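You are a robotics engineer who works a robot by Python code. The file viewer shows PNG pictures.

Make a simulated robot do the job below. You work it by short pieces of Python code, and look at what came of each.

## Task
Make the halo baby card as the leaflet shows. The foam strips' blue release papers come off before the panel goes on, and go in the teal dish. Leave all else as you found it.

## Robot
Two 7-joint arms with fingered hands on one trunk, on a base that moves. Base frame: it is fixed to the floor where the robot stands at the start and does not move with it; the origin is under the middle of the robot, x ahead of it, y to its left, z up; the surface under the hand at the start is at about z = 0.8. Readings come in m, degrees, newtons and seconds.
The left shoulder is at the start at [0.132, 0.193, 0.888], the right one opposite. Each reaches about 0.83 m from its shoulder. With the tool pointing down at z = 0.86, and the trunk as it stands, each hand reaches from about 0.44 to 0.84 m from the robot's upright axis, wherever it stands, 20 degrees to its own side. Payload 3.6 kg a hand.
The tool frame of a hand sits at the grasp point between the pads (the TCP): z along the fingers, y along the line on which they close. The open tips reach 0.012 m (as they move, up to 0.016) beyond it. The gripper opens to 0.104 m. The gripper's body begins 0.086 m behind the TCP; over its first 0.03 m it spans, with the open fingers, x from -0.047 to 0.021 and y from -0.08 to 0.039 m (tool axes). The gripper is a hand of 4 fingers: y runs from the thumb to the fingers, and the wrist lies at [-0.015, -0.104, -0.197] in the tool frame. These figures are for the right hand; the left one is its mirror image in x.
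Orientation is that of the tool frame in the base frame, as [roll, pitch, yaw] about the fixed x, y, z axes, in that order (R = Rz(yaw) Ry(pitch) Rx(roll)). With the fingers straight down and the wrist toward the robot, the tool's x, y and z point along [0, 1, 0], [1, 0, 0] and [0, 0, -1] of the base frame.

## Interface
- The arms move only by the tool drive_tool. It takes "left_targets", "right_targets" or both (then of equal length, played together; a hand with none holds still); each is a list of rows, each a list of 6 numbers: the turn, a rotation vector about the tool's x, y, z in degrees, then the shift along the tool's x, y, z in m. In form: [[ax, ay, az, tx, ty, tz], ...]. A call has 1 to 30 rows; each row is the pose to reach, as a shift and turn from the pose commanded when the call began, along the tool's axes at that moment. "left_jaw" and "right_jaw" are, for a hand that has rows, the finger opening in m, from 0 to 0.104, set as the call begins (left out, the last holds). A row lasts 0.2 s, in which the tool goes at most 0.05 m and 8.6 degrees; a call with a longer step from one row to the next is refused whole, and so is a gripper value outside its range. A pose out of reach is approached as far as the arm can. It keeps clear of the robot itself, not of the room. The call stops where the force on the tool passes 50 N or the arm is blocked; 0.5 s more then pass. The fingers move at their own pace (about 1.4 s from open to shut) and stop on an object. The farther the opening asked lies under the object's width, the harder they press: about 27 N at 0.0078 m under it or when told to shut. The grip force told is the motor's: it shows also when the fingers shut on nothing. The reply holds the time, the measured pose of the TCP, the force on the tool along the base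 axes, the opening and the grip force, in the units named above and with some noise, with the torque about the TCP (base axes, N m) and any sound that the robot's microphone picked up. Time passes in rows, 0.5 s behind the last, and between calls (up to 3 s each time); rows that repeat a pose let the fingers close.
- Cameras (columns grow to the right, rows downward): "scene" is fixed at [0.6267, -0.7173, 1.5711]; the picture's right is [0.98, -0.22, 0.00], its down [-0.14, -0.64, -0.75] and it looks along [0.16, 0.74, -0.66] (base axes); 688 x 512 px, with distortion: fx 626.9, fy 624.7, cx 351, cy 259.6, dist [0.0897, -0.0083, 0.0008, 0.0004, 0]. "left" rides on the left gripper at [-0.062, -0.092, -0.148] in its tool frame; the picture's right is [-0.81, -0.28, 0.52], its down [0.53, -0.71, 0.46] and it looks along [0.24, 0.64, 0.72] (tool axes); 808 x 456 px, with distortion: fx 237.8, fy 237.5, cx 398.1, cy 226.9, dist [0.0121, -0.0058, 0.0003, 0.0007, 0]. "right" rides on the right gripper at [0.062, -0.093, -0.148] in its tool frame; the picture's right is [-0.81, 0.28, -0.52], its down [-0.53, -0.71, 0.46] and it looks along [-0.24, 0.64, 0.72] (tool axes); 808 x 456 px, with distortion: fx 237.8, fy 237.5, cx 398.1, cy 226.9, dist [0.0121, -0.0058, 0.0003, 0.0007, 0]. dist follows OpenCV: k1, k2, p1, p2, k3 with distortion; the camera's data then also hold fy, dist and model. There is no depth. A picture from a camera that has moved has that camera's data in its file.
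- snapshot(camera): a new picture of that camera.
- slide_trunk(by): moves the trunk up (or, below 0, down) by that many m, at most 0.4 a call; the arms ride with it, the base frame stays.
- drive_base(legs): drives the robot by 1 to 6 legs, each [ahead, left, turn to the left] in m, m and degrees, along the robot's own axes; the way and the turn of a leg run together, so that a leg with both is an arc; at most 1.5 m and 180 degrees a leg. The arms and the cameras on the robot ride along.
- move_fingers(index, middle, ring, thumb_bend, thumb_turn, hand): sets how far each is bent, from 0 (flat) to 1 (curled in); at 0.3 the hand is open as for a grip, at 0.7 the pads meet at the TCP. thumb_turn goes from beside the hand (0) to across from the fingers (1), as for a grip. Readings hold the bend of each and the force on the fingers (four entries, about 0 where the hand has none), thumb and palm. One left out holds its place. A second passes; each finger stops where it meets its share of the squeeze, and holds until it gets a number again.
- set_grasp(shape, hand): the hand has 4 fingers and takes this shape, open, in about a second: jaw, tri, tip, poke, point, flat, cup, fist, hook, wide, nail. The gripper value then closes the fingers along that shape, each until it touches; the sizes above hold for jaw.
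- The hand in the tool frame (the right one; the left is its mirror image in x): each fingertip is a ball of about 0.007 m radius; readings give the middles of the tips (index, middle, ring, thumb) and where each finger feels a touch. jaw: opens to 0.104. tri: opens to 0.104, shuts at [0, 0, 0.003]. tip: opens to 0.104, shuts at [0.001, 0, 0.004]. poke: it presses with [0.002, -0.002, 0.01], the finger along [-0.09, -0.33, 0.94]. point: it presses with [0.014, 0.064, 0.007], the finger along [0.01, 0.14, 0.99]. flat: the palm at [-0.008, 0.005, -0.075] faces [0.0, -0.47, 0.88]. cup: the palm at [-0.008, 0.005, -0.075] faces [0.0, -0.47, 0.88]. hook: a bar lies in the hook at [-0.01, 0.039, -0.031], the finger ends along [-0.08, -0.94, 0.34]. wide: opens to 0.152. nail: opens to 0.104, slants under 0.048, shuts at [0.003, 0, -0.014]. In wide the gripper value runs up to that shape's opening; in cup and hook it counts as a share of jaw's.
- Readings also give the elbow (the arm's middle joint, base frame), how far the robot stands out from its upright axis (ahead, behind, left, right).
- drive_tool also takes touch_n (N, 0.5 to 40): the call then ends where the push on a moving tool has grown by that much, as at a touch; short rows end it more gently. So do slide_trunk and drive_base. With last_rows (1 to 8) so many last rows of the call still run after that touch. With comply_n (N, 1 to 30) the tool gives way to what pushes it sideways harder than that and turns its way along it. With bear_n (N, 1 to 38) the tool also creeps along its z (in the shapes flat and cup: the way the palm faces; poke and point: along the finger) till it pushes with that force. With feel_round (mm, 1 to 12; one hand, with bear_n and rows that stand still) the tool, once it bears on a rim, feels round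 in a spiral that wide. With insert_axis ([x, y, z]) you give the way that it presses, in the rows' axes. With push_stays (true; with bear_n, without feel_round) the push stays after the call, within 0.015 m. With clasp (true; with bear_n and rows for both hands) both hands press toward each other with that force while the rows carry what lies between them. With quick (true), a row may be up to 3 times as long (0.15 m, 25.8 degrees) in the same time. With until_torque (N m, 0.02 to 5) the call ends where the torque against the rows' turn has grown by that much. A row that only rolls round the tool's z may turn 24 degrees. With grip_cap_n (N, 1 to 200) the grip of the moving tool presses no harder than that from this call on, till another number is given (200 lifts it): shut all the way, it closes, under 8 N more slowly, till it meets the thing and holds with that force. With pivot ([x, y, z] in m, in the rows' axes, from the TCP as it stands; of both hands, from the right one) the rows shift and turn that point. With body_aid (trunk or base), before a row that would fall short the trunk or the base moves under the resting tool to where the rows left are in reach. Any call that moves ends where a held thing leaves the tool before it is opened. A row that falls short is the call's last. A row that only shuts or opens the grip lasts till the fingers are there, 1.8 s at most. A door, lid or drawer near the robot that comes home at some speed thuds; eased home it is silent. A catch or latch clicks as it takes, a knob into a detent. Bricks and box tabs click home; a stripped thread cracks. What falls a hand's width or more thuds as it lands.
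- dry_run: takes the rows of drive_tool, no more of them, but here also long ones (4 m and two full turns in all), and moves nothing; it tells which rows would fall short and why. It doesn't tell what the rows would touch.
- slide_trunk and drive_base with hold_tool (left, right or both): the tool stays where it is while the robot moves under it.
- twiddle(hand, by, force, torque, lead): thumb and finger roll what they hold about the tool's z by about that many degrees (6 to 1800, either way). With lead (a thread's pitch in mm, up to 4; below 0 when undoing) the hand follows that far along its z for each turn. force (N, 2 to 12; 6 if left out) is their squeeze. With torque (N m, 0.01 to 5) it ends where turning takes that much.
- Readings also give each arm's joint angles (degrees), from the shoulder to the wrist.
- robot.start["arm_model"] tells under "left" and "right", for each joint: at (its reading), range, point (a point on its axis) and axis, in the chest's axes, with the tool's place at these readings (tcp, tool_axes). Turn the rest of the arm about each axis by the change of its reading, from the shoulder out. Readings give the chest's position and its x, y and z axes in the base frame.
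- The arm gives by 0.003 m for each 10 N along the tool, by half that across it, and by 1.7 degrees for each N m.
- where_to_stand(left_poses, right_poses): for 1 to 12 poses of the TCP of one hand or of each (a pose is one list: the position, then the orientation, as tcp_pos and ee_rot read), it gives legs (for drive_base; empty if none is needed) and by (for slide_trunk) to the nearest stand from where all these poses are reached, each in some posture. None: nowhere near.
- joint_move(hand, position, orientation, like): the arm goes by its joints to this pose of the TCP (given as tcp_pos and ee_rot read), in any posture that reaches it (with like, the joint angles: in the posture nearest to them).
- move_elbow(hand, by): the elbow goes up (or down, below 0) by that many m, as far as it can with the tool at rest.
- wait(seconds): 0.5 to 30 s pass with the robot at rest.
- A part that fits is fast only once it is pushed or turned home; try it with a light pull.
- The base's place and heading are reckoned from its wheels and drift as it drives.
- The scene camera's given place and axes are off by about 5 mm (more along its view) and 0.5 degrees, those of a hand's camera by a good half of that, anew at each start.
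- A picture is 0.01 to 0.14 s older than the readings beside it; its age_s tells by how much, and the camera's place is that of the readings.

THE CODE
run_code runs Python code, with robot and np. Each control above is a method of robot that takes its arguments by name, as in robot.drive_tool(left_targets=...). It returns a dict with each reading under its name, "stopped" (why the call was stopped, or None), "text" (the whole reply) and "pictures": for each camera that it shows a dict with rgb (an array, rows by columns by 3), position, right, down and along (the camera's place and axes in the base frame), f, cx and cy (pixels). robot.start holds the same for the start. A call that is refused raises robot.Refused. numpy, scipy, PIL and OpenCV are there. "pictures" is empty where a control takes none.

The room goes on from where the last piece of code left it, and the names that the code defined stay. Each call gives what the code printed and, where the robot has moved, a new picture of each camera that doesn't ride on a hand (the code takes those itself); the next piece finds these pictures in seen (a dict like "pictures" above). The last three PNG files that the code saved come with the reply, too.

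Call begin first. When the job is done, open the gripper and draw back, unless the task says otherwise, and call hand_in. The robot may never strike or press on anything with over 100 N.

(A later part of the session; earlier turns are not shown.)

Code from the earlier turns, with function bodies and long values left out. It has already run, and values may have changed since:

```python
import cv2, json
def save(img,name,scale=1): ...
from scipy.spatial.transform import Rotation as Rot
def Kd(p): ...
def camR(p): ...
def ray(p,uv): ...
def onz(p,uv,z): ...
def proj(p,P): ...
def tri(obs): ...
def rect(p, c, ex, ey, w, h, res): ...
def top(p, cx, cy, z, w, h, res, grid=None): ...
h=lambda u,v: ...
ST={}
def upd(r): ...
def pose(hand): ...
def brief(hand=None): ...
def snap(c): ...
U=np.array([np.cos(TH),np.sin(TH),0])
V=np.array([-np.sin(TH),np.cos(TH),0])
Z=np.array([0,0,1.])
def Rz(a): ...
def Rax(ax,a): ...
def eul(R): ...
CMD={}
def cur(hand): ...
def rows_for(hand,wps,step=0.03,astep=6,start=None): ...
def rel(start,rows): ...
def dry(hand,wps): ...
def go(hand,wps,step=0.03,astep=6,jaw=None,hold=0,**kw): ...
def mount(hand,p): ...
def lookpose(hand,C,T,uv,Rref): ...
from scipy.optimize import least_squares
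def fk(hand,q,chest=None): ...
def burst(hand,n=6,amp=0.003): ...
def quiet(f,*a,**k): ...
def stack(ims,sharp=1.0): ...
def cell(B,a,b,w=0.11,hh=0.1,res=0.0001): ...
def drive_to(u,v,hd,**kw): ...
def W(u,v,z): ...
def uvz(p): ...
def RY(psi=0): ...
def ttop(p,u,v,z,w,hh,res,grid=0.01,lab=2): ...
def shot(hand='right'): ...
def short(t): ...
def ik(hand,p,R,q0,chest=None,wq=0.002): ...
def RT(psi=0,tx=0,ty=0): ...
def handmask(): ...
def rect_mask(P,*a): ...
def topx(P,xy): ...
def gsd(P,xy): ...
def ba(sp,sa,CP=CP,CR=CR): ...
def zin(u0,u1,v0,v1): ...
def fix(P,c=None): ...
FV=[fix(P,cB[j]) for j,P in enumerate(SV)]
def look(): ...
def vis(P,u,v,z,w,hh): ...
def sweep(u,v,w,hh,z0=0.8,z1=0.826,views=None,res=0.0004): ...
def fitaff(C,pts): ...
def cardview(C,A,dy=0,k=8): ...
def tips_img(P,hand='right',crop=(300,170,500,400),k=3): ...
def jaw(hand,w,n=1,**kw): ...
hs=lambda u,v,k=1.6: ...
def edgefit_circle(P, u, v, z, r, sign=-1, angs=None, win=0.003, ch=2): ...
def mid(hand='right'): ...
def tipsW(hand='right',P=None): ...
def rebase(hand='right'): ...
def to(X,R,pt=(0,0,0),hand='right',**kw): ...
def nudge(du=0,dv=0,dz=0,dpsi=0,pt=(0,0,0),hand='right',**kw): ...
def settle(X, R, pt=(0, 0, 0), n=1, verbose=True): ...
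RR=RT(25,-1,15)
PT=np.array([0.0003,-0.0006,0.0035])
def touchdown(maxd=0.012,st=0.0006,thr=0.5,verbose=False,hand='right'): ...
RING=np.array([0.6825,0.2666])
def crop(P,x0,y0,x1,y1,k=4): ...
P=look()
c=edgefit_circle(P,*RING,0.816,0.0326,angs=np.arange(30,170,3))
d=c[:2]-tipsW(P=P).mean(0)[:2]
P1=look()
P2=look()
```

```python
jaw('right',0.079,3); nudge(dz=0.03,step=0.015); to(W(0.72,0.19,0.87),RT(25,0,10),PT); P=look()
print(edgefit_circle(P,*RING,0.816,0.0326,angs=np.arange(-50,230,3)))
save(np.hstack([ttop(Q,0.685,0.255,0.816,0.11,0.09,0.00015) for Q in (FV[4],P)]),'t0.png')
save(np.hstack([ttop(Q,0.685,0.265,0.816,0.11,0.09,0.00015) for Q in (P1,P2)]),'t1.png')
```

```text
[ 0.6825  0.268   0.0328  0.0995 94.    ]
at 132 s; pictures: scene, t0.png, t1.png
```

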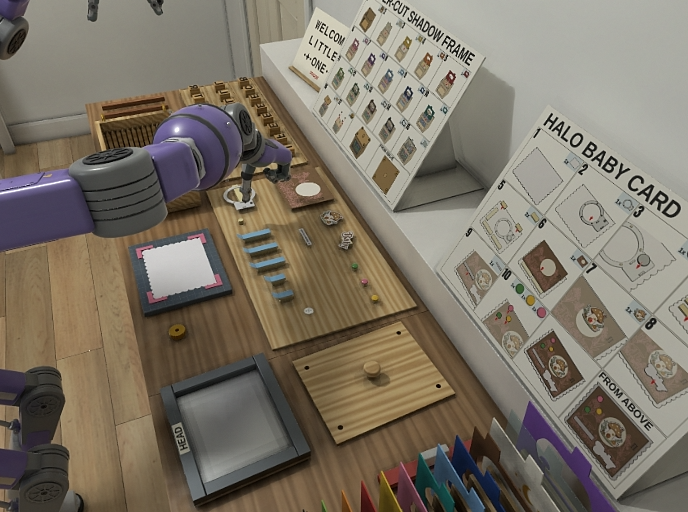

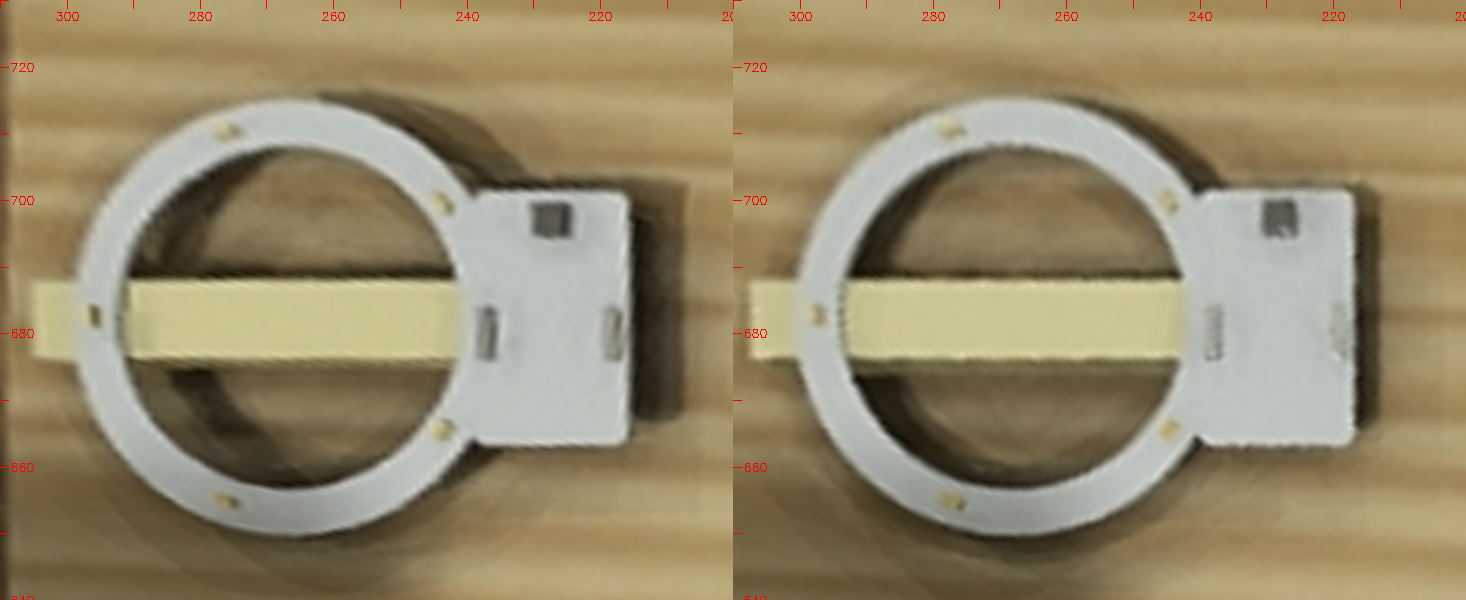

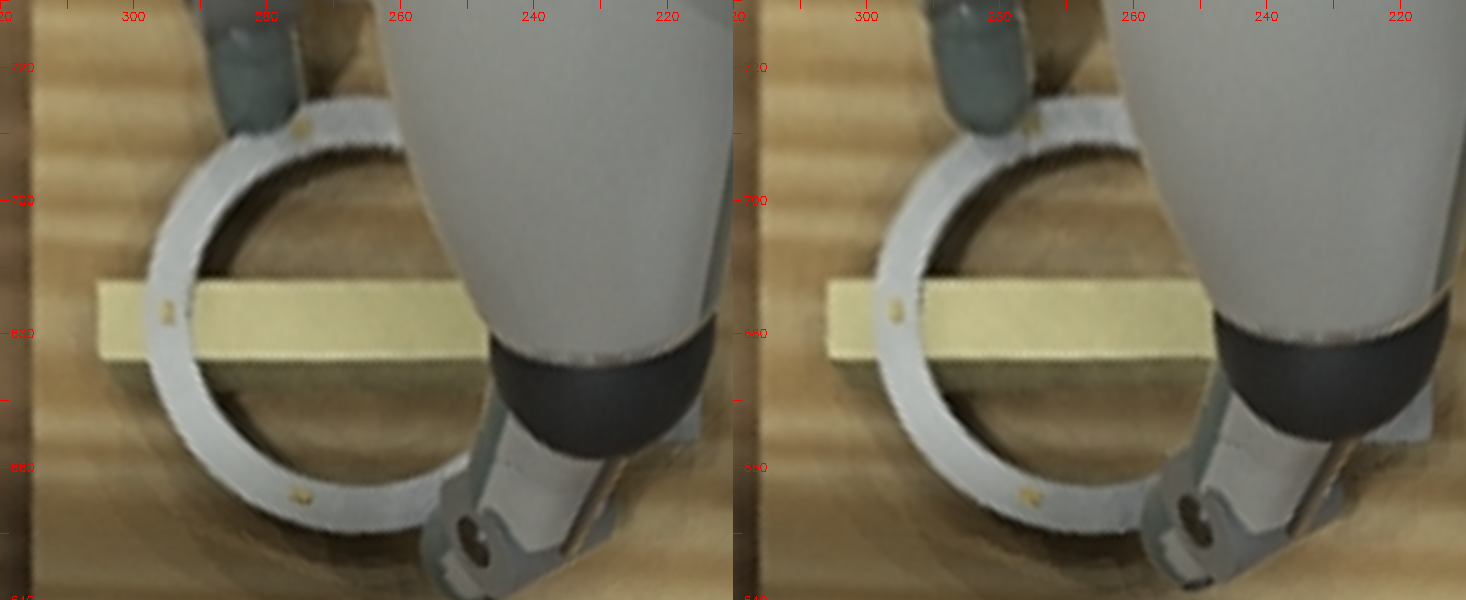

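```python
to(W(*RING,0.85),RR,PT); settle(W(*RING,0.83),RR,PT); to(W(*RING,0.8155),RR,PT,step=0.007)
ydir=uvz(RR[:,1]); print(ST['right_fingertips'])
Pa=look()
nudge(du=-0.004*ydir[0],dv=-0.004*ydir[1])
for i in range(8):
    nudge(du=-0.0007*ydir[0],dv=-0.0007*ydir[1],hold=2); P=look()
    c=edgefit_circle(P,*RING,0.816,0.0326,angs=np.arange(50,170,3),win=0.004)
    print(round(4+0.7*(i+1),1),ST['right_finger forces'],ST['right_mean force'],c[:3],tipsW(P=P)[0])
    if ST['right_finger forces'][0]>1.5 or c[0]<0.6812: break
save(np.hstack([ttop(Q,0.685,0.265,0.816,0.11,0.09,0.00015) for Q in (Pa,P)]),'t1.png')
```

```text
off [-0.7746 -0.8445 19.5756] 0.12
[[0.0006, 0.0464, 0.0044], [-0.0087, -0.0042, -0.0478], [-0.0251, -0.0073, -0.0558], [-0.0002, -0.0474, 0.0029]]
4.7 [0.0, 0.0, 0.0, 0.1, 0.0, 0.0] [0.55, -0.06, -0.57] [0.6829 0.2667 0.0331] [0.7205 0.2871 0.815 ]
5.4 [0.0, 0.0, 0.0, 0.0, 0.0, 0.0] [-0.31, 0.07, 0.06] [0.6835 0.2675 0.0325] [0.7204 0.2868 0.8151]
6.1 [0.1, 0.0, 0.0, 0.0, 0.1, 0.0] [-0.39, 0.38, -0.3] [0.6841 0.267  0.0331] [0.7193 0.2867 0.8161]
6.8 [0.1, 0.1, 0.0, 0.1, 0.0, 0.0] [-0.08, -0.44, 0.01] [0.6845 0.2664 0.0333] [0.7191 0.2849 0.8168]
7.5 [0.0, 0.0, 0.0, 0.0, 0.0, 0.0] [0.16, 0.47, 0.12] [0.6843 0.2666 0.033 ] [0.7189 0.2852 0.8168]
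8.2 [0.0, 0.0, 0.0, 0.0, 0.0, 0.1] [-0.18, -0.49, 0.15] [0.6842 0.2666 0.0333] [0.7183 0.285  0.816 ]
8.9 [0.1, 0.0, 0.0, 0.1, 0.1, 0.0] [-0.1, 0.39, 0.06] [0.6842 0.2666 0.0333] [0.7182 0.285  0.816 ]
9.6 [0.1, 0.0, 0.0, 0.0, 0.0, 0.1] [0.44, 0.78, 0.12] [0.6844 0.2666 0.0334] [0.7166 0.2854 0.8165]
at 141 s; pictures: scene, t1.png
```

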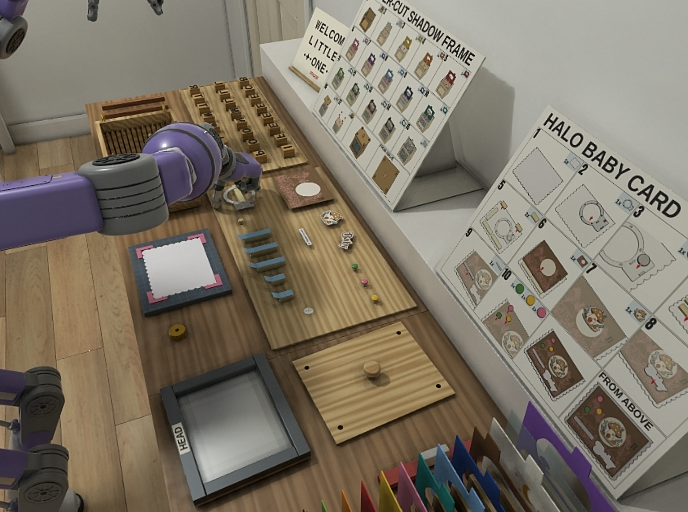

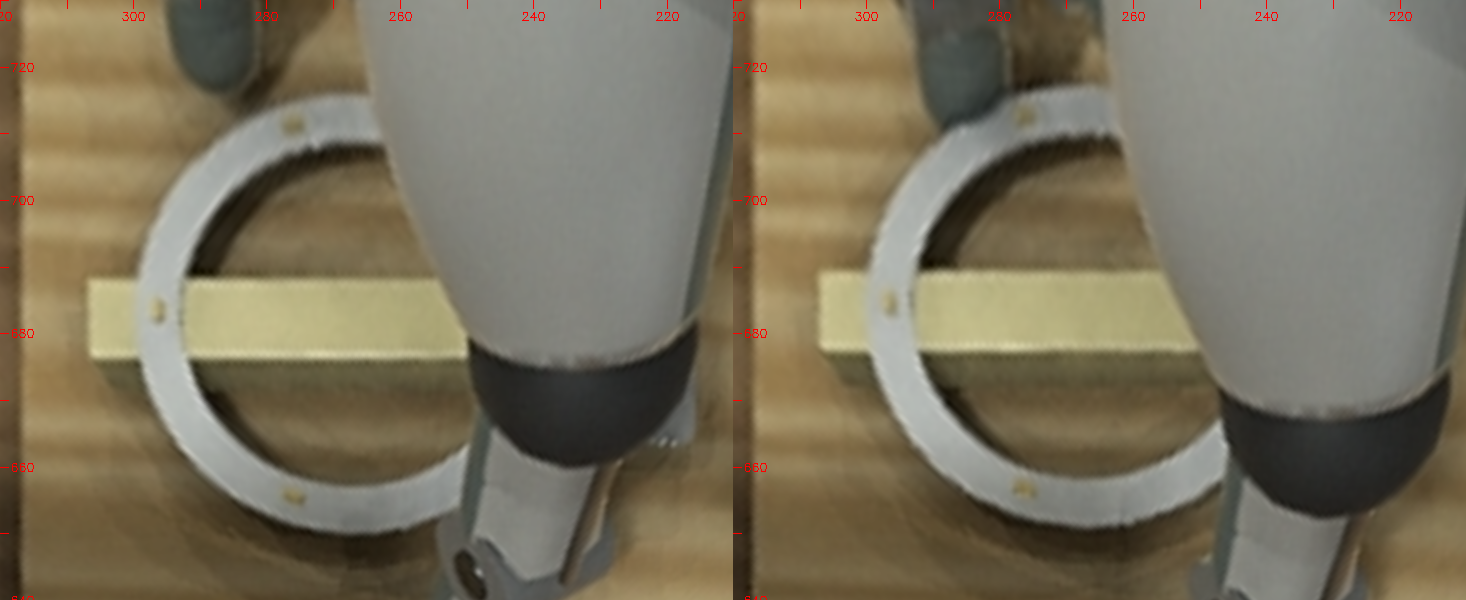

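```python
Ps=[]
for i in range(4):
    nudge(du=-0.0007*ydir[0],dv=-0.0007*ydir[1],hold=2); P=look(); Ps.append(P)
    c=edgefit_circle(P,*RING,0.816,0.0326,angs=np.arange(50,170,3),win=0.004)
    print(ST['right_finger forces'],ST['right_mean force'],c[:3],tipsW(P=P)[0],np.linalg.norm(tipsW(P=P)[0][:2]-c[:2]),ST.get('right_touch'))
    if ST['right_finger forces'][0]>1.5 or c[0]<0.6815: break
save(np.hstack([ttop(Q,0.685,0.265,0.816,0.11,0.09,0.00015) for Q in (Ps[0],P)]),'t1.png')
```

```text
[0.3, 0.0, 0.1, 0.0, 0.0, 0.0] [0.32, 0.25, 0.14] [0.6833 0.2655 0.033 ] [0.7165 0.2838 0.8145] 0.03785441659192668 [[-0.0011, 0.0406, 0.0032], None, None, None]
[0.9, 0.1, 0.0, 0.1, 0.0, 0.0] [0.75, 0.8, -0.32] [0.6841 0.2676 0.033 ] [0.7169 0.2847 0.816 ] 0.03695386047513576 [[-0.0024, 0.0419, 0.0024], None, None, None]
[0.9, 0.0, 0.0, 0.0, 0.1, 0.0] [0.43, 0.56, 0.17] [0.6842 0.2674 0.0332] [0.7161 0.284  0.8148] 0.03594021629626962 [[-0.0008, 0.0405, 0.0032], None, None, None]
[2.6, 0.1, 0.0, 0.0, 0.1, 0.0] [1.74, 1.9, -0.2] [0.683  0.2664 0.0327] [0.7144 0.2826 0.8147] 0.035375036021750676 [[-0.0018, 0.0431, 0.0031], None, None, None]
at 144 s; pictures: scene, t1.png
```

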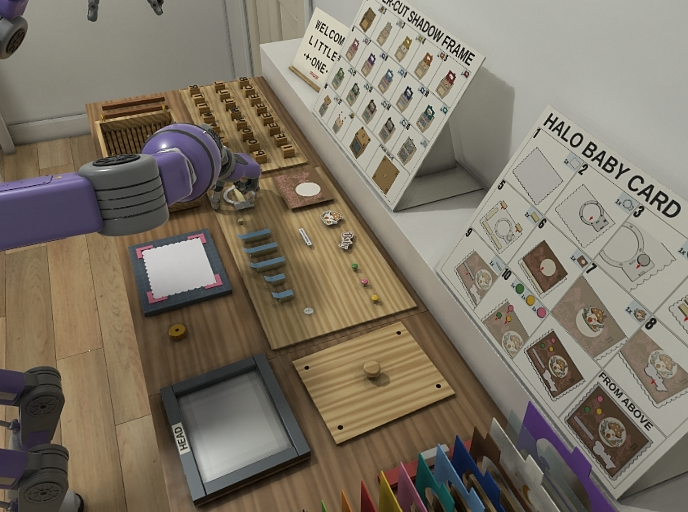

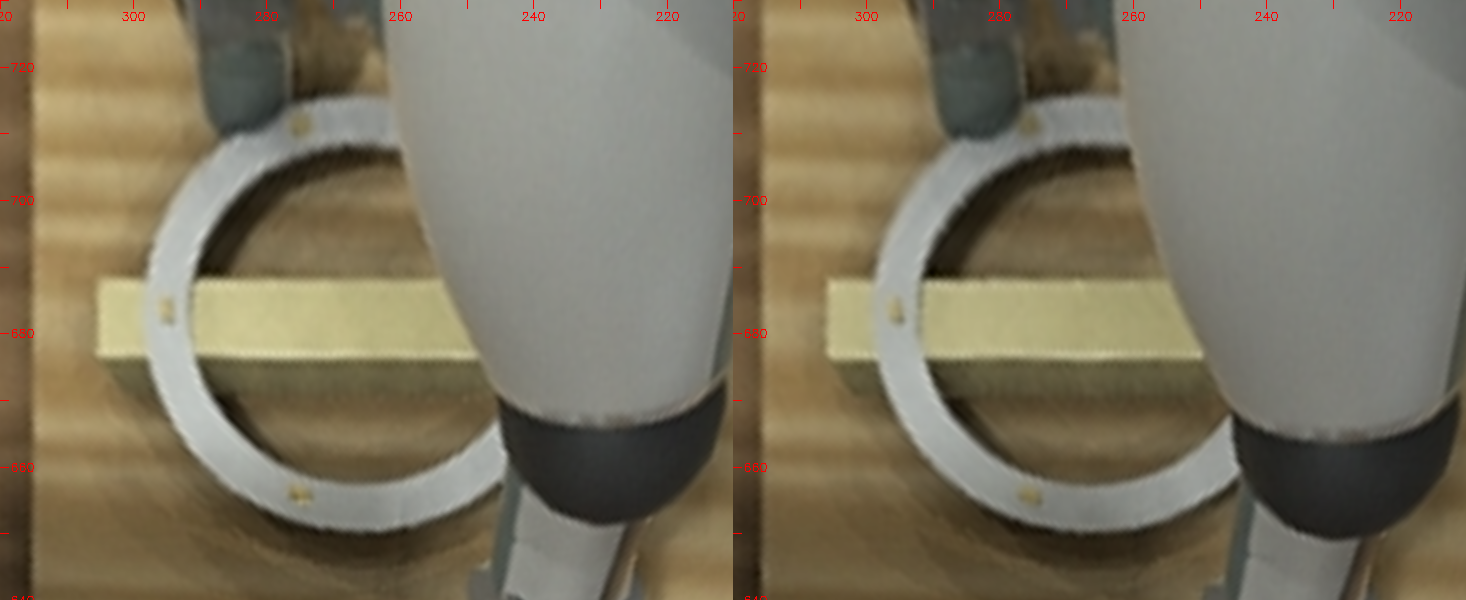

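```python
to(W(*RING,0.8150),RR,PT,step=0.004)
P=look(); print(tipsW(P=P),ST['right_finger forces'])
jaw('right',0.045,6,grip_cap_n=12); print(ST['right_grip_width'],ST['right_grip_force'],ST['right_finger forces'],ST['right_mean force'],ST['right_fingertips'],ST.get('right_touch'))
P1=look()
def ringz(P):
    c=edgefit_circle(P,*RING,0.816,0.0326,angs=np.arange(50,170,3),win=0.005); return c[:3]
for i in range(5):
    r=nudge(dz=0.0012,hold=2); P=look()
    print(ST['right_grip_width'],ST['right_finger forces'],ST['right_mean force'],ST.get('right_touch'),ringz(P),tipsW(P=P)[:,2])
    if r['stopped']: break
save(np.hstack([crop(Q,320,210,470,370) for Q in (P1,P)]),'t0.png')
```

```text
[[0.7249 0.2872 0.8164]
 [0.6402 0.2475 0.8151]] [0.0, 0.0, 0.0, 0.0, 0.0, 0.0]
0.0453 1.0 [1.7, 0.0, 0.0, 0.0, 2.2, 0.1] [-0.26, 0.01, 0.39] [[0.0007, 0.03, 0.0042], [-0.0088, -0.0034, -0.0512], [-0.0248, -0.0066, -0.0593], [0.0009, -0.0295, 0.0033]] [[0.0014, 0.0321, -0.0175], None, None, [0.001, -0.0315, -0.0183]]
0.0453 [1.6, 0.0, 0.0, 0.0, 1.6, 0.0] [0.14, -0.18, 0.15] [[0.0015, 0.0308, -0.0166], None, None, [0.0, -0.0315, -0.0175]] [0.6926 0.2804 0.0185] [0.8162 0.8164]
0.0453 [1.4, 0.0, 0.1, 0.0, 1.6, 0.1] [0.06, 0.18, -0.3] [[0.0006, 0.0313, -0.0169], None, None, [0.0001, -0.0313, -0.0178]] [   2.0148 -231.9139  232.2134] [0.8169 0.8171]
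0.045 [2.2, 0.0, 0.0, 0.0, 2.2, 0.0] [0.15, 0.07, 0.25] [[0.0012, 0.031, -0.0174], None, None, [0.0001, -0.0305, -0.0181]] [0.6801 0.2839 0.0157] [0.8189 0.8191]
0.0454 [1.6, 0.1, 0.0, 0.1, 1.6, 0.0] [-0.34, -0.41, 0.35] [[0.002, 0.0309, -0.0171], None, None, [-0.0006, -0.031, -0.0184]] [0.6478 0.2376 0.0755] [0.8192 0.8197]
0.0454 [1.6, 0.0, 0.1, 0.0, 1.6, 0.0] [0.26, 0.13, 0.43] [[0.0011, 0.0319, -0.0168], None, None, [0.0001, -0.0316, -0.0183]] [0.6889 0.293  0.0116] [0.822  0.8225]
at 153 s; pictures: scene, t0.png
```

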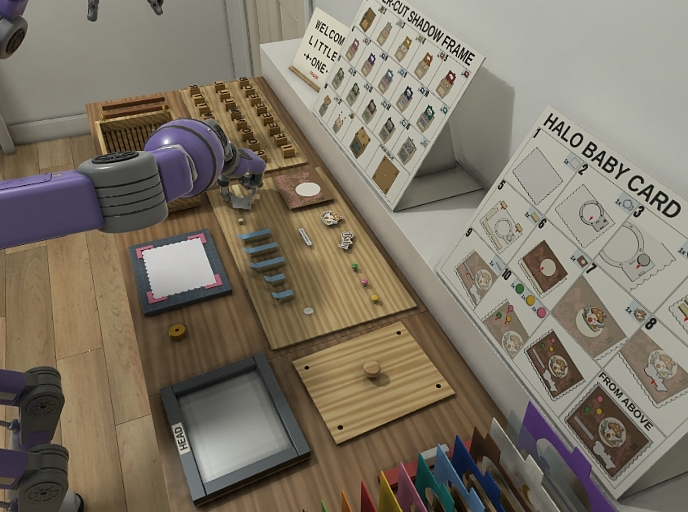

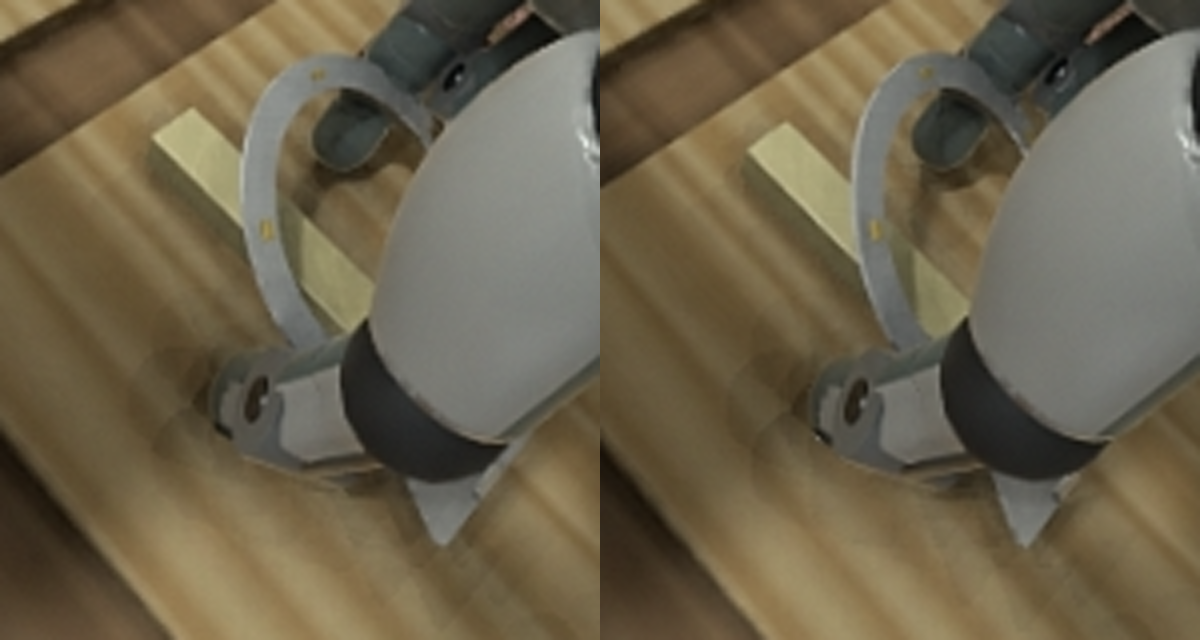

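```python
nudge(dz=0.03,step=0.008); P=look(); print(ST['right_grip_width'],ST['right_finger forces'],ST.get('right_touch'))
# ring model: x right (towards the tab), y up, z up
LED=np.array([[-29.3,0],[-9.3,27.9],[-9.3,-27.7],[23.2,17.3],[23.2,-17.1]])/1000
def ringmodel():
    a=np.radians(np.arange(38,323,3)); o=np.c_[np.cos(a),np.sin(a)]*0.0326
    a=np.radians(np.arange(0,360,3)); i=np.c_[np.cos(a),np.sin(a)]*0.0257
    t=np.linspace(0,1,20)[:,None]; c=np.array([[.027,.019],[.051,.019],[.051,-.019],[.027,-.019]])
    tb=np.vstack([c[k]+(c[k+1]-c[k])*t for k in range(3)])
    M=np.vstack([o,i,tb]); return np.c_[M,np.zeros(len(M))]
RM=ringmodel(); RC=np.array([-V,U,Z]).T  # card axes in base
def overlay(P,X,box=(320,200,480,380),k=5,col=(255,0,0)):
    im=crop(P,*box,k=k).copy()
    for q in proj(P,X): cv2.circle(im,(int(round((q[0]+.5-box[0])*k-.5)),int(round((q[1]+.5-box[1])*k-.5))),1,col,-1)
    return im
pts3=np.array([[*LED[0],0.0005],[*LED[2],0.0005],[.0505,-.0185,0]]); uv=np.array([(401.1,227.6),(388.6,267.4),(425.9,346.2)])
pt,Rt=P['tcpb'],P['tcp'][1]; c0=pt+Rt@np.array([0.0005,0,-0.0175])
def f(x):
    R=Rot.from_rotvec(x[3:]).as_matrix()@RC; return np.r_[(proj(P,c0+x[:3]+pts3@R.T)-uv).ravel(),(Rt.T@x[:3])*np.array([100,700,300]),(R[:,2]@Rt[:,1])*10]
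best=None
for a in (-0.8,-0.4,0,0.4,0.8):
    s=least_squares(f,np.r_[0,0,0,Rt[:,1]*a]); print(round(s.cost,2),Rt.T@s.x[:3],np.degrees(Rt.T@s.x[3:]))
    if best is None or s.cost<best.cost: best=s
Rr=Rot.from_rotvec(best.x[3:]).as_matrix()@RC; cr=c0+best.x[:3]
save(overlay(P,cr+RM@Rr.T),'t0.png'); PH=P
save(crop(snap('scene'),190,140,300,230,k=8),'t1.png')
```

```text
0.0454 [1.6, 0.1, 0.0, 0.0, 1.6, 0.0] [[0.0023, 0.0303, -0.0172], None, None, [0.0, -0.0309, -0.0171]]
16.75 [ 0.0002  0.0002 -0.0076] [-53.2403 -47.6787  10.5248]
16.75 [ 0.0002  0.0002 -0.0076] [-53.2378 -47.6817  10.5249]
0.14 [-0.0038  0.0003  0.0001] [ 0.6415 35.3597  8.4339]
0.14 [-0.0038  0.0003  0.0001] [ 0.6415 35.3597  8.4339]
0.14 [-0.0038  0.0003  0.0001] [ 0.6415 35.3597  8.4339]
at 154 s; pictures: scene, t0.png, t1.png
```

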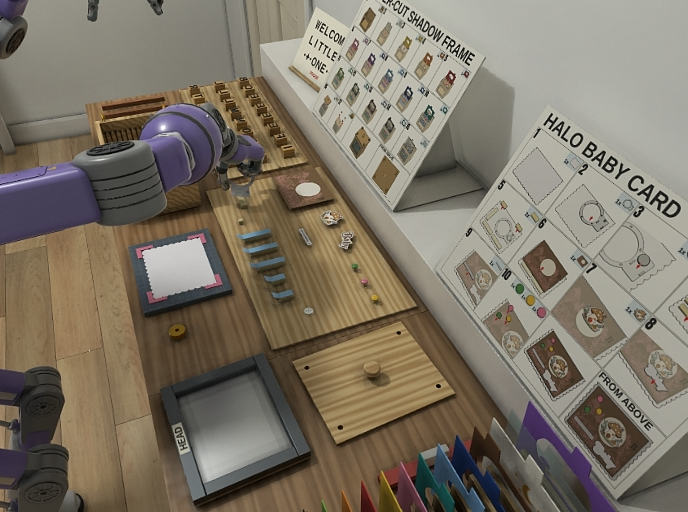

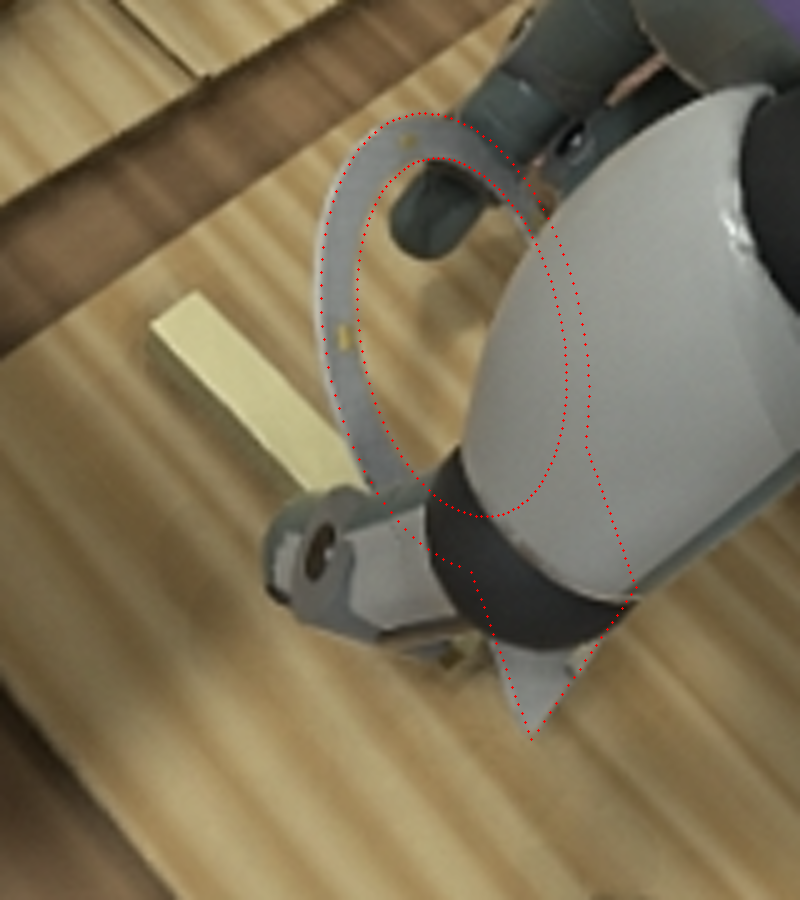

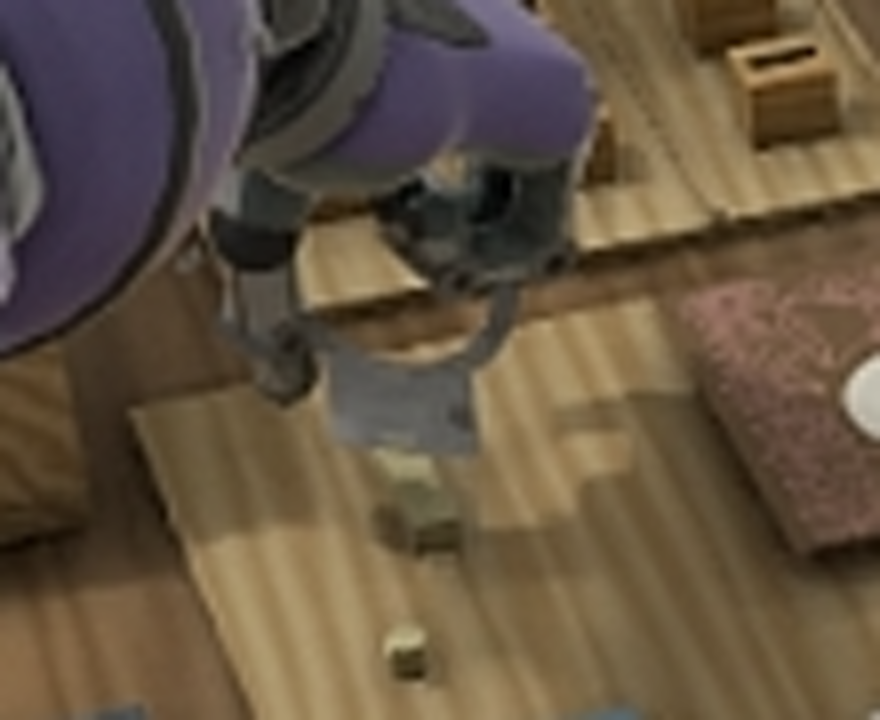

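```python
Rt=PH['tcp'][1]; ringT=(Rt.T@(cr-PH['tcpb']),Rt.T@Rr)
to(W(0.70,0.20,0.865),RR,PT,step=0.02); P=look(); print(ST['right_finger forces'],ST.get('right_touch'))
save(ttop(P,0.685,0.255,0.815,0.13,0.09,0.00015),'t0.png')
save(overlay(P,P['tcpb']+(ringT[0]+RM@ringT[1].T)@P['tcp'][1].T),'t1.png',0.7)
X=P['tcpb']+(ringT[0]+RM@ringT[1].T)@P['tcp'][1].T
print('lowest',uvz(X[np.argmin(X[:,2])]),'tips',tipsW(P=P), 'ring axes',[uvz(a) for a in (P['tcp'][1]@ringT[1]).T])
```

```text
[1.6, 0.0, 0.1, 0.0, 1.6, 0.1] [[0.0026, 0.0315, -0.0171], None, None, [-0.0002, -0.0314, -0.018]]
lowest [0.7141 0.1497 0.8545] tips [[0.7295 0.2151 0.8661]
 [0.6746 0.1881 0.8663]] ring axes [array([-0.1989, -0.85  , -0.4878]), array([ 0.9486, -0.042 , -0.3137]), array([ 0.2461, -0.5251,  0.8146])]
at 155 s; pictures: scene, t0.png, t1.png
```

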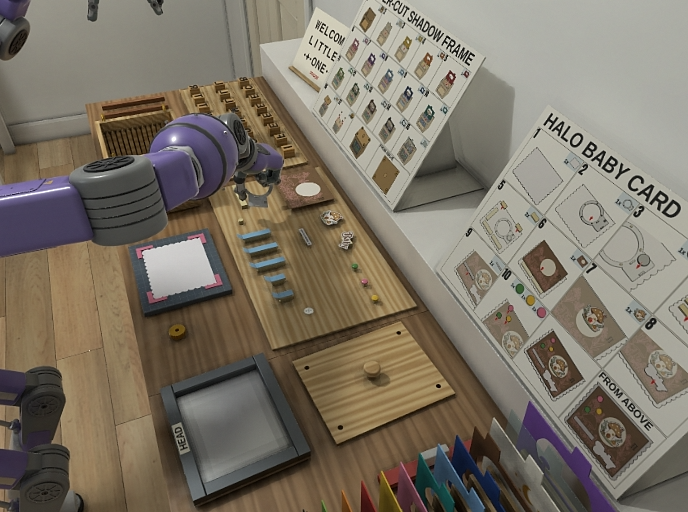

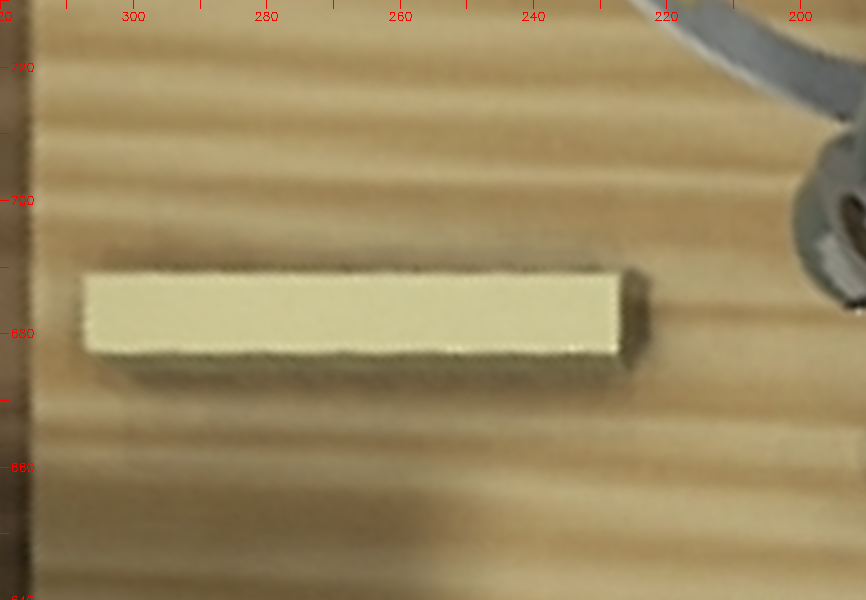

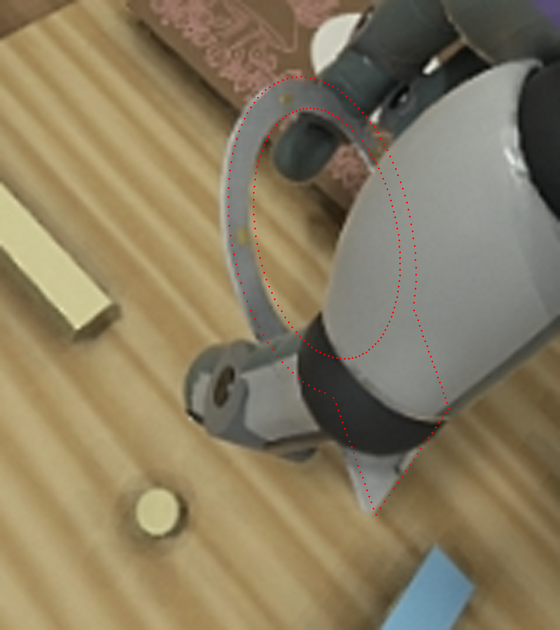

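```python
R2_=RT(32.5,-1,15); T=np.array([0.6805,0.2755])
to(W(*T,0.85),R2_,PT,step=0.02); settle(W(*T,0.836),R2_,PT); Ps=[]
def stat(P=None):
    print('w',ST['right_grip_width'],'ff',ST['right_finger forces'],'F',ST['right_mean force'],'touch',[t for t in ST.get('right_touch') or [] if t] if max(ST['right_finger forces'])>0.25 else None, tipsW(P=P).mean(0) if P else '')
for z in (0.826,0.820,0.8152):
    to(W(*T,z),R2_,PT,step=0.003); P=look(); stat(P); Ps.append(P)
jaw('right',0.0495,3); P=look(); stat(P); Ps.append(P)
save(np.hstack([crop(Q,335,205,465,370,3) for Q in Ps]),'t0.png')
```

```text
off [ 0.7766  2.1745 13.7227] 0.13
w 0.0454 ff [1.5, 0.0, 0.0, 0.0, 1.5, 0.1] F [0.26, 0.13, 0.43] touch [[0.0021, 0.0309, -0.0178], [0.0001, -0.0311, -0.018]] [0.6814 0.2752 0.8265]
w 0.0454 ff [1.6, 0.1, 0.0, 0.0, 1.6, 0.1] F [0.26, 0.13, 0.43] touch [[0.0018, 0.0312, -0.0175], [0.0002, -0.0304, -0.018]] [0.6807 0.2756 0.8212]
w 0.0454 ff [1.6, 0.0, 0.1, 0.1, 1.6, 0.1] F [0.26, 0.13, 0.43] touch [[0.002, 0.0308, -0.017], [-0.0003, -0.0311, -0.0184]] [0.6805 0.276  0.816 ]
w 0.0493 ff [0.1, 0.1, 0.0, 0.0, 0.0, 0.0] F [-0.07, -0.01, 0.12] touch None [0.6807 0.2762 0.8161]
at 161 s; pictures: scene, t0.png
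```

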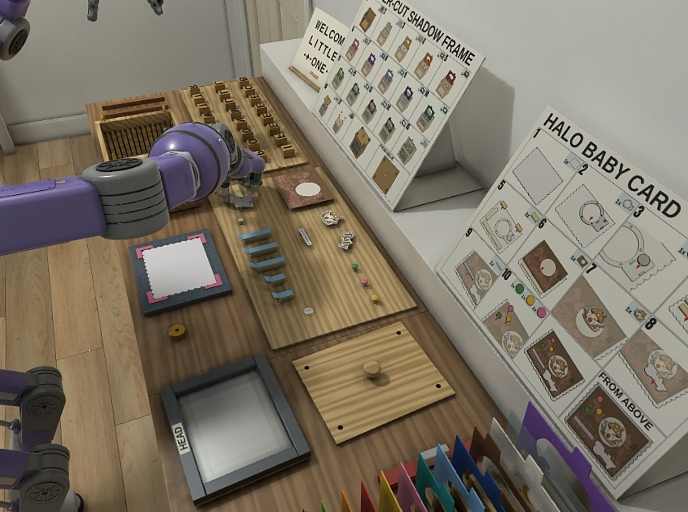

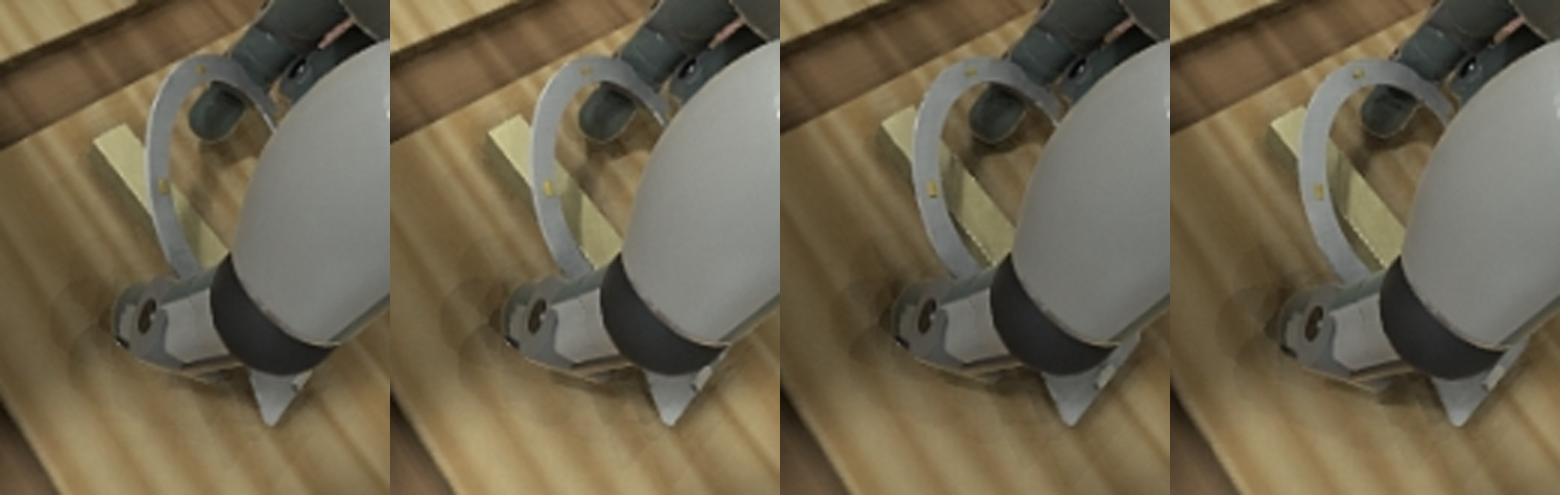

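```python
Ps=[]
for w in (0.053,0.0565,0.060,0.0635):
    jaw('right',w,3); P=look(); stat(P); Ps.append(P)
save(np.hstack([crop(Q,335,205,465,370,3) for Q in Ps]),'t0.png')
```

```text
w 0.0514 ff [0.0, 0.0, 0.1, 0.1, 0.0, 0.0] F [0.12, -0.09, -0.05] touch None [0.6803 0.2757 0.8161]
w 0.0559 ff [0.0, 0.0, 0.1, 0.0, 0.0, 0.1] F [0.02, 0.06, 0.06] touch None [0.6799 0.2756 0.8161]
w 0.0602 ff [0.0, 0.1, 0.0, 0.0, 0.0, 0.0] F [0.24, -0.22, -0.12] touch None [0.6805 0.2756 0.8158]
w 0.0646 ff [0.0, 0.1, 0.0, 0.1, 0.1, 0.0] F [0.01, 0.04, -0.21] touch None [0.6801 0.2755 0.816 ]
at 165 s; pictures: scene, t0.png
```

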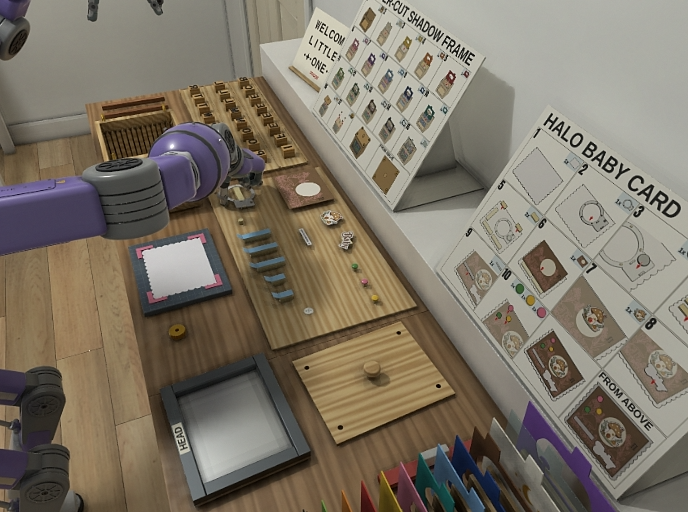

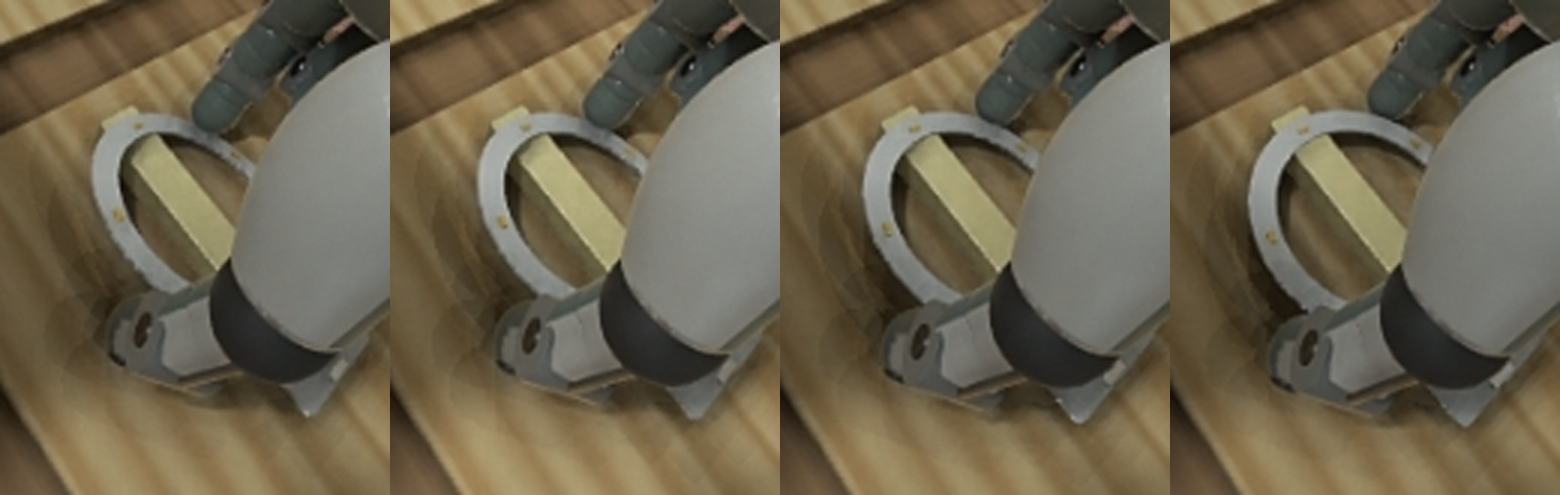

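```python
for w in (0.069,0.074,0.082): jaw('right',w,2)
nudge(dz=0.035,step=0.012); to(W(0.72,0.19,0.865),RT(25,0,10),PT); Pq=look()
to(W(0.74,0.17,0.86),RT(0,0,10),PT); P=look()
for Q in (Pq,P): print(edgefit_circle(Q,0.6825,0.272,0.816,0.0326,angs=np.arange(-50,230,3),win=0.006))
save(np.hstack([ttop(Q,0.685,0.26,0.816,0.11,0.09,0.00015) for Q in (Pq,P)]),'t0.png')
```

```text
[ 0.6828  0.2705  0.0328  0.1047 94.    ]
[ 0.683   0.2696  0.0327  0.0865 94.    ]
at 170 s; pictures: scene, t0.png
```

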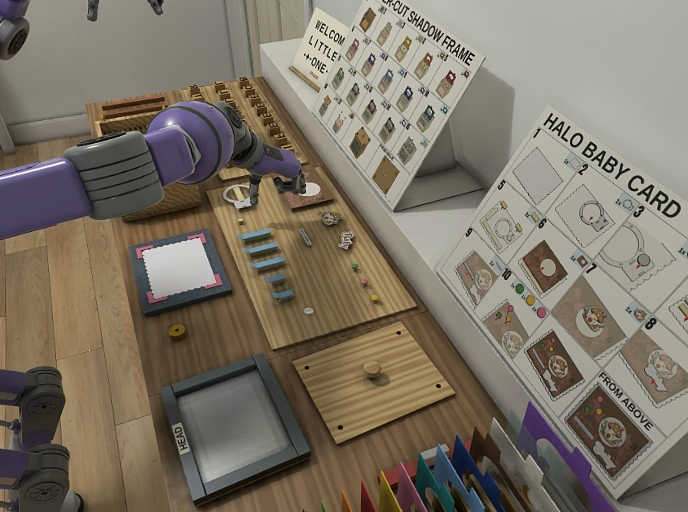

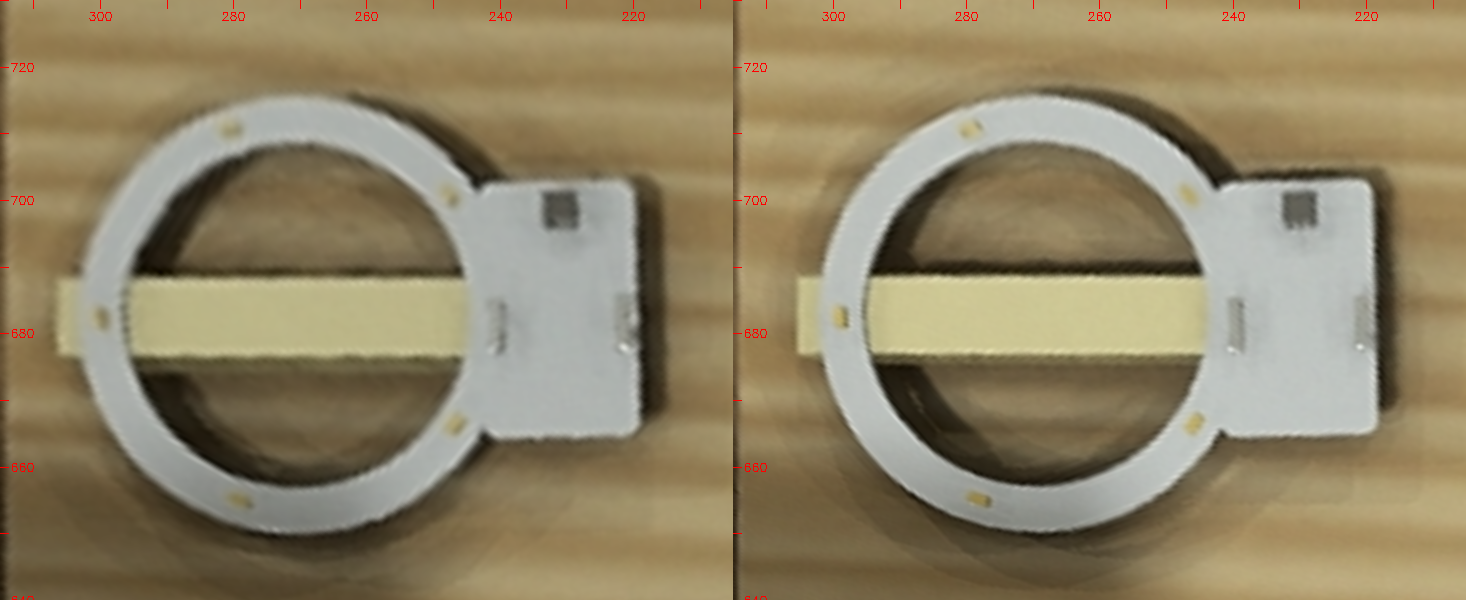

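```python
Rr_=RT(0,0,35); pr_=W(0.58,0.05,0.97)
print(short(dry('right',[(W(0.62,0.05,0.95),RT(0,0,10)),(pr_,Rr_)])))
quiet(go,'right',[(W(0.62,0.05,0.95),RT(0,0,10)),(pr_,Rr_)],hold=1)
P=look(); dcam=P['tcp'][1]@np.array([0.5,0.45,0.74]); dcam/=np.linalg.norm(dcam)
xl=dcam; zl=-Z-(-Z@xl)*xl; zl/=np.linalg.norm(zl); Rl=np.array([xl,np.cross(zl,xl),zl]).T
pl=P['position']+0.115*dcam+0.01*zl
print(uvz(pl),eul(Rl)); CMD['left']=None
print(dry('left',[(pl+W(0,0.1,0.02),Rl),(pl,Rl)]))
```

```text
every row is in reach
[0.5346 0.1087 1.082 ] [180.      18.4978  71.4851]
every row is in reach
left fingertips at the last pose, as now bent (base frame): [[0.559, 0.177, 1.08], [0.565, 0.191, 1.074], [0.571, 0.208, 1.072], [0.45, 0.22, 1.079]]
at 173 s; pictures: scene
```

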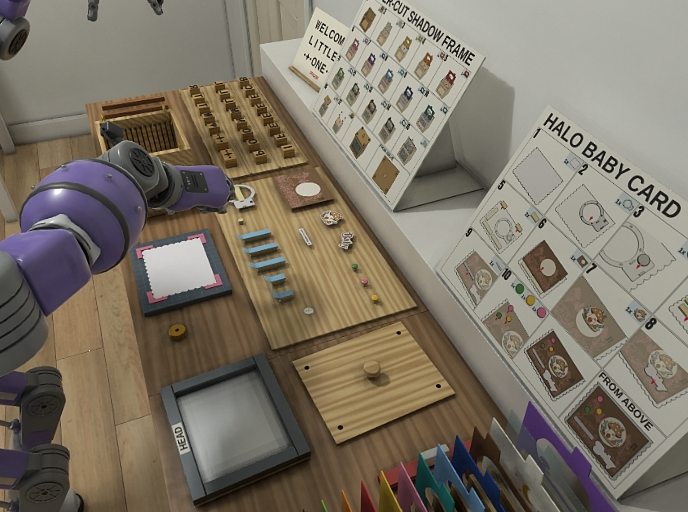

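```python
upd(robot.set_grasp(shape='tip',hand='left')); jaw('left',0.06)
quiet(go,'left',[(pl+W(0,0.12,0.03),Rl),(pl+W(0,0.04,0.01),Rl)],hold=1); quiet(go,'left',(pl,Rl),step=0.01,hold=1); brief('left')
def profile(w=0.13,hh=0.06,res=0.00017):
    P=look(); p,R=pose('left'); im=rect(P,p+R@np.array([0,0,-0.012]),-R[:,1],R[:,2],w,hh,res); im=np.clip(im*1.5,0,255).astype(np.uint8); H,Wd=im.shape[:2]
    t=np.array(ST['left_fingertips'])
    for k in (0,3): cv2.circle(im,(int(Wd/2-t[k,1]/res),int(H/2+(t[k,2]+0.012)/res)),int(0.007/res),(255,0,0),1)
    cv2.putText(im,'%s %.4f'%(ST['left_shape'],ST['left_grip_width']),(5,15),0,0.5,(255,255,0),1)
    for z in (-0.02,-0.01,0,0.01): cv2.line(im,(Wd//2-8,int(H/2+(z+0.012)/res)),(Wd//2+8,int(H/2+(z+0.012)/res)),(255,255,0),1)
    return im
ims=[]
for sh,ws in (('tip',(0.10,0.06,0.03,0.012)),('nail',(0.047,0.036,0.016,0.004))):
    upd(robot.set_grasp(shape=sh,hand='left'))
    for w in ws: jaw('left',w,5); ims.append(profile())
save(np.hstack([np.vstack(ims[:4]),np.vstack(ims[4:])]),'t0.png')
```

```text
left pos [0.5057, 0.2017, 1.0821] rot [-179.7, 18.7, 71.6] F [-0.4, 0.1, 0.0] w 0.0613 gf 0.0 ff [0.0, 0.0, 0.1, 0.0, 0.1, 0.0] q [117.3, 30.9, -50.3, 115.3, 81.0, -90.1, 57.6] elb [0.3546, 0.5286, 1.0924]
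t 180.4 stopped None
at 197 s; pictures: scene, t0.png
```

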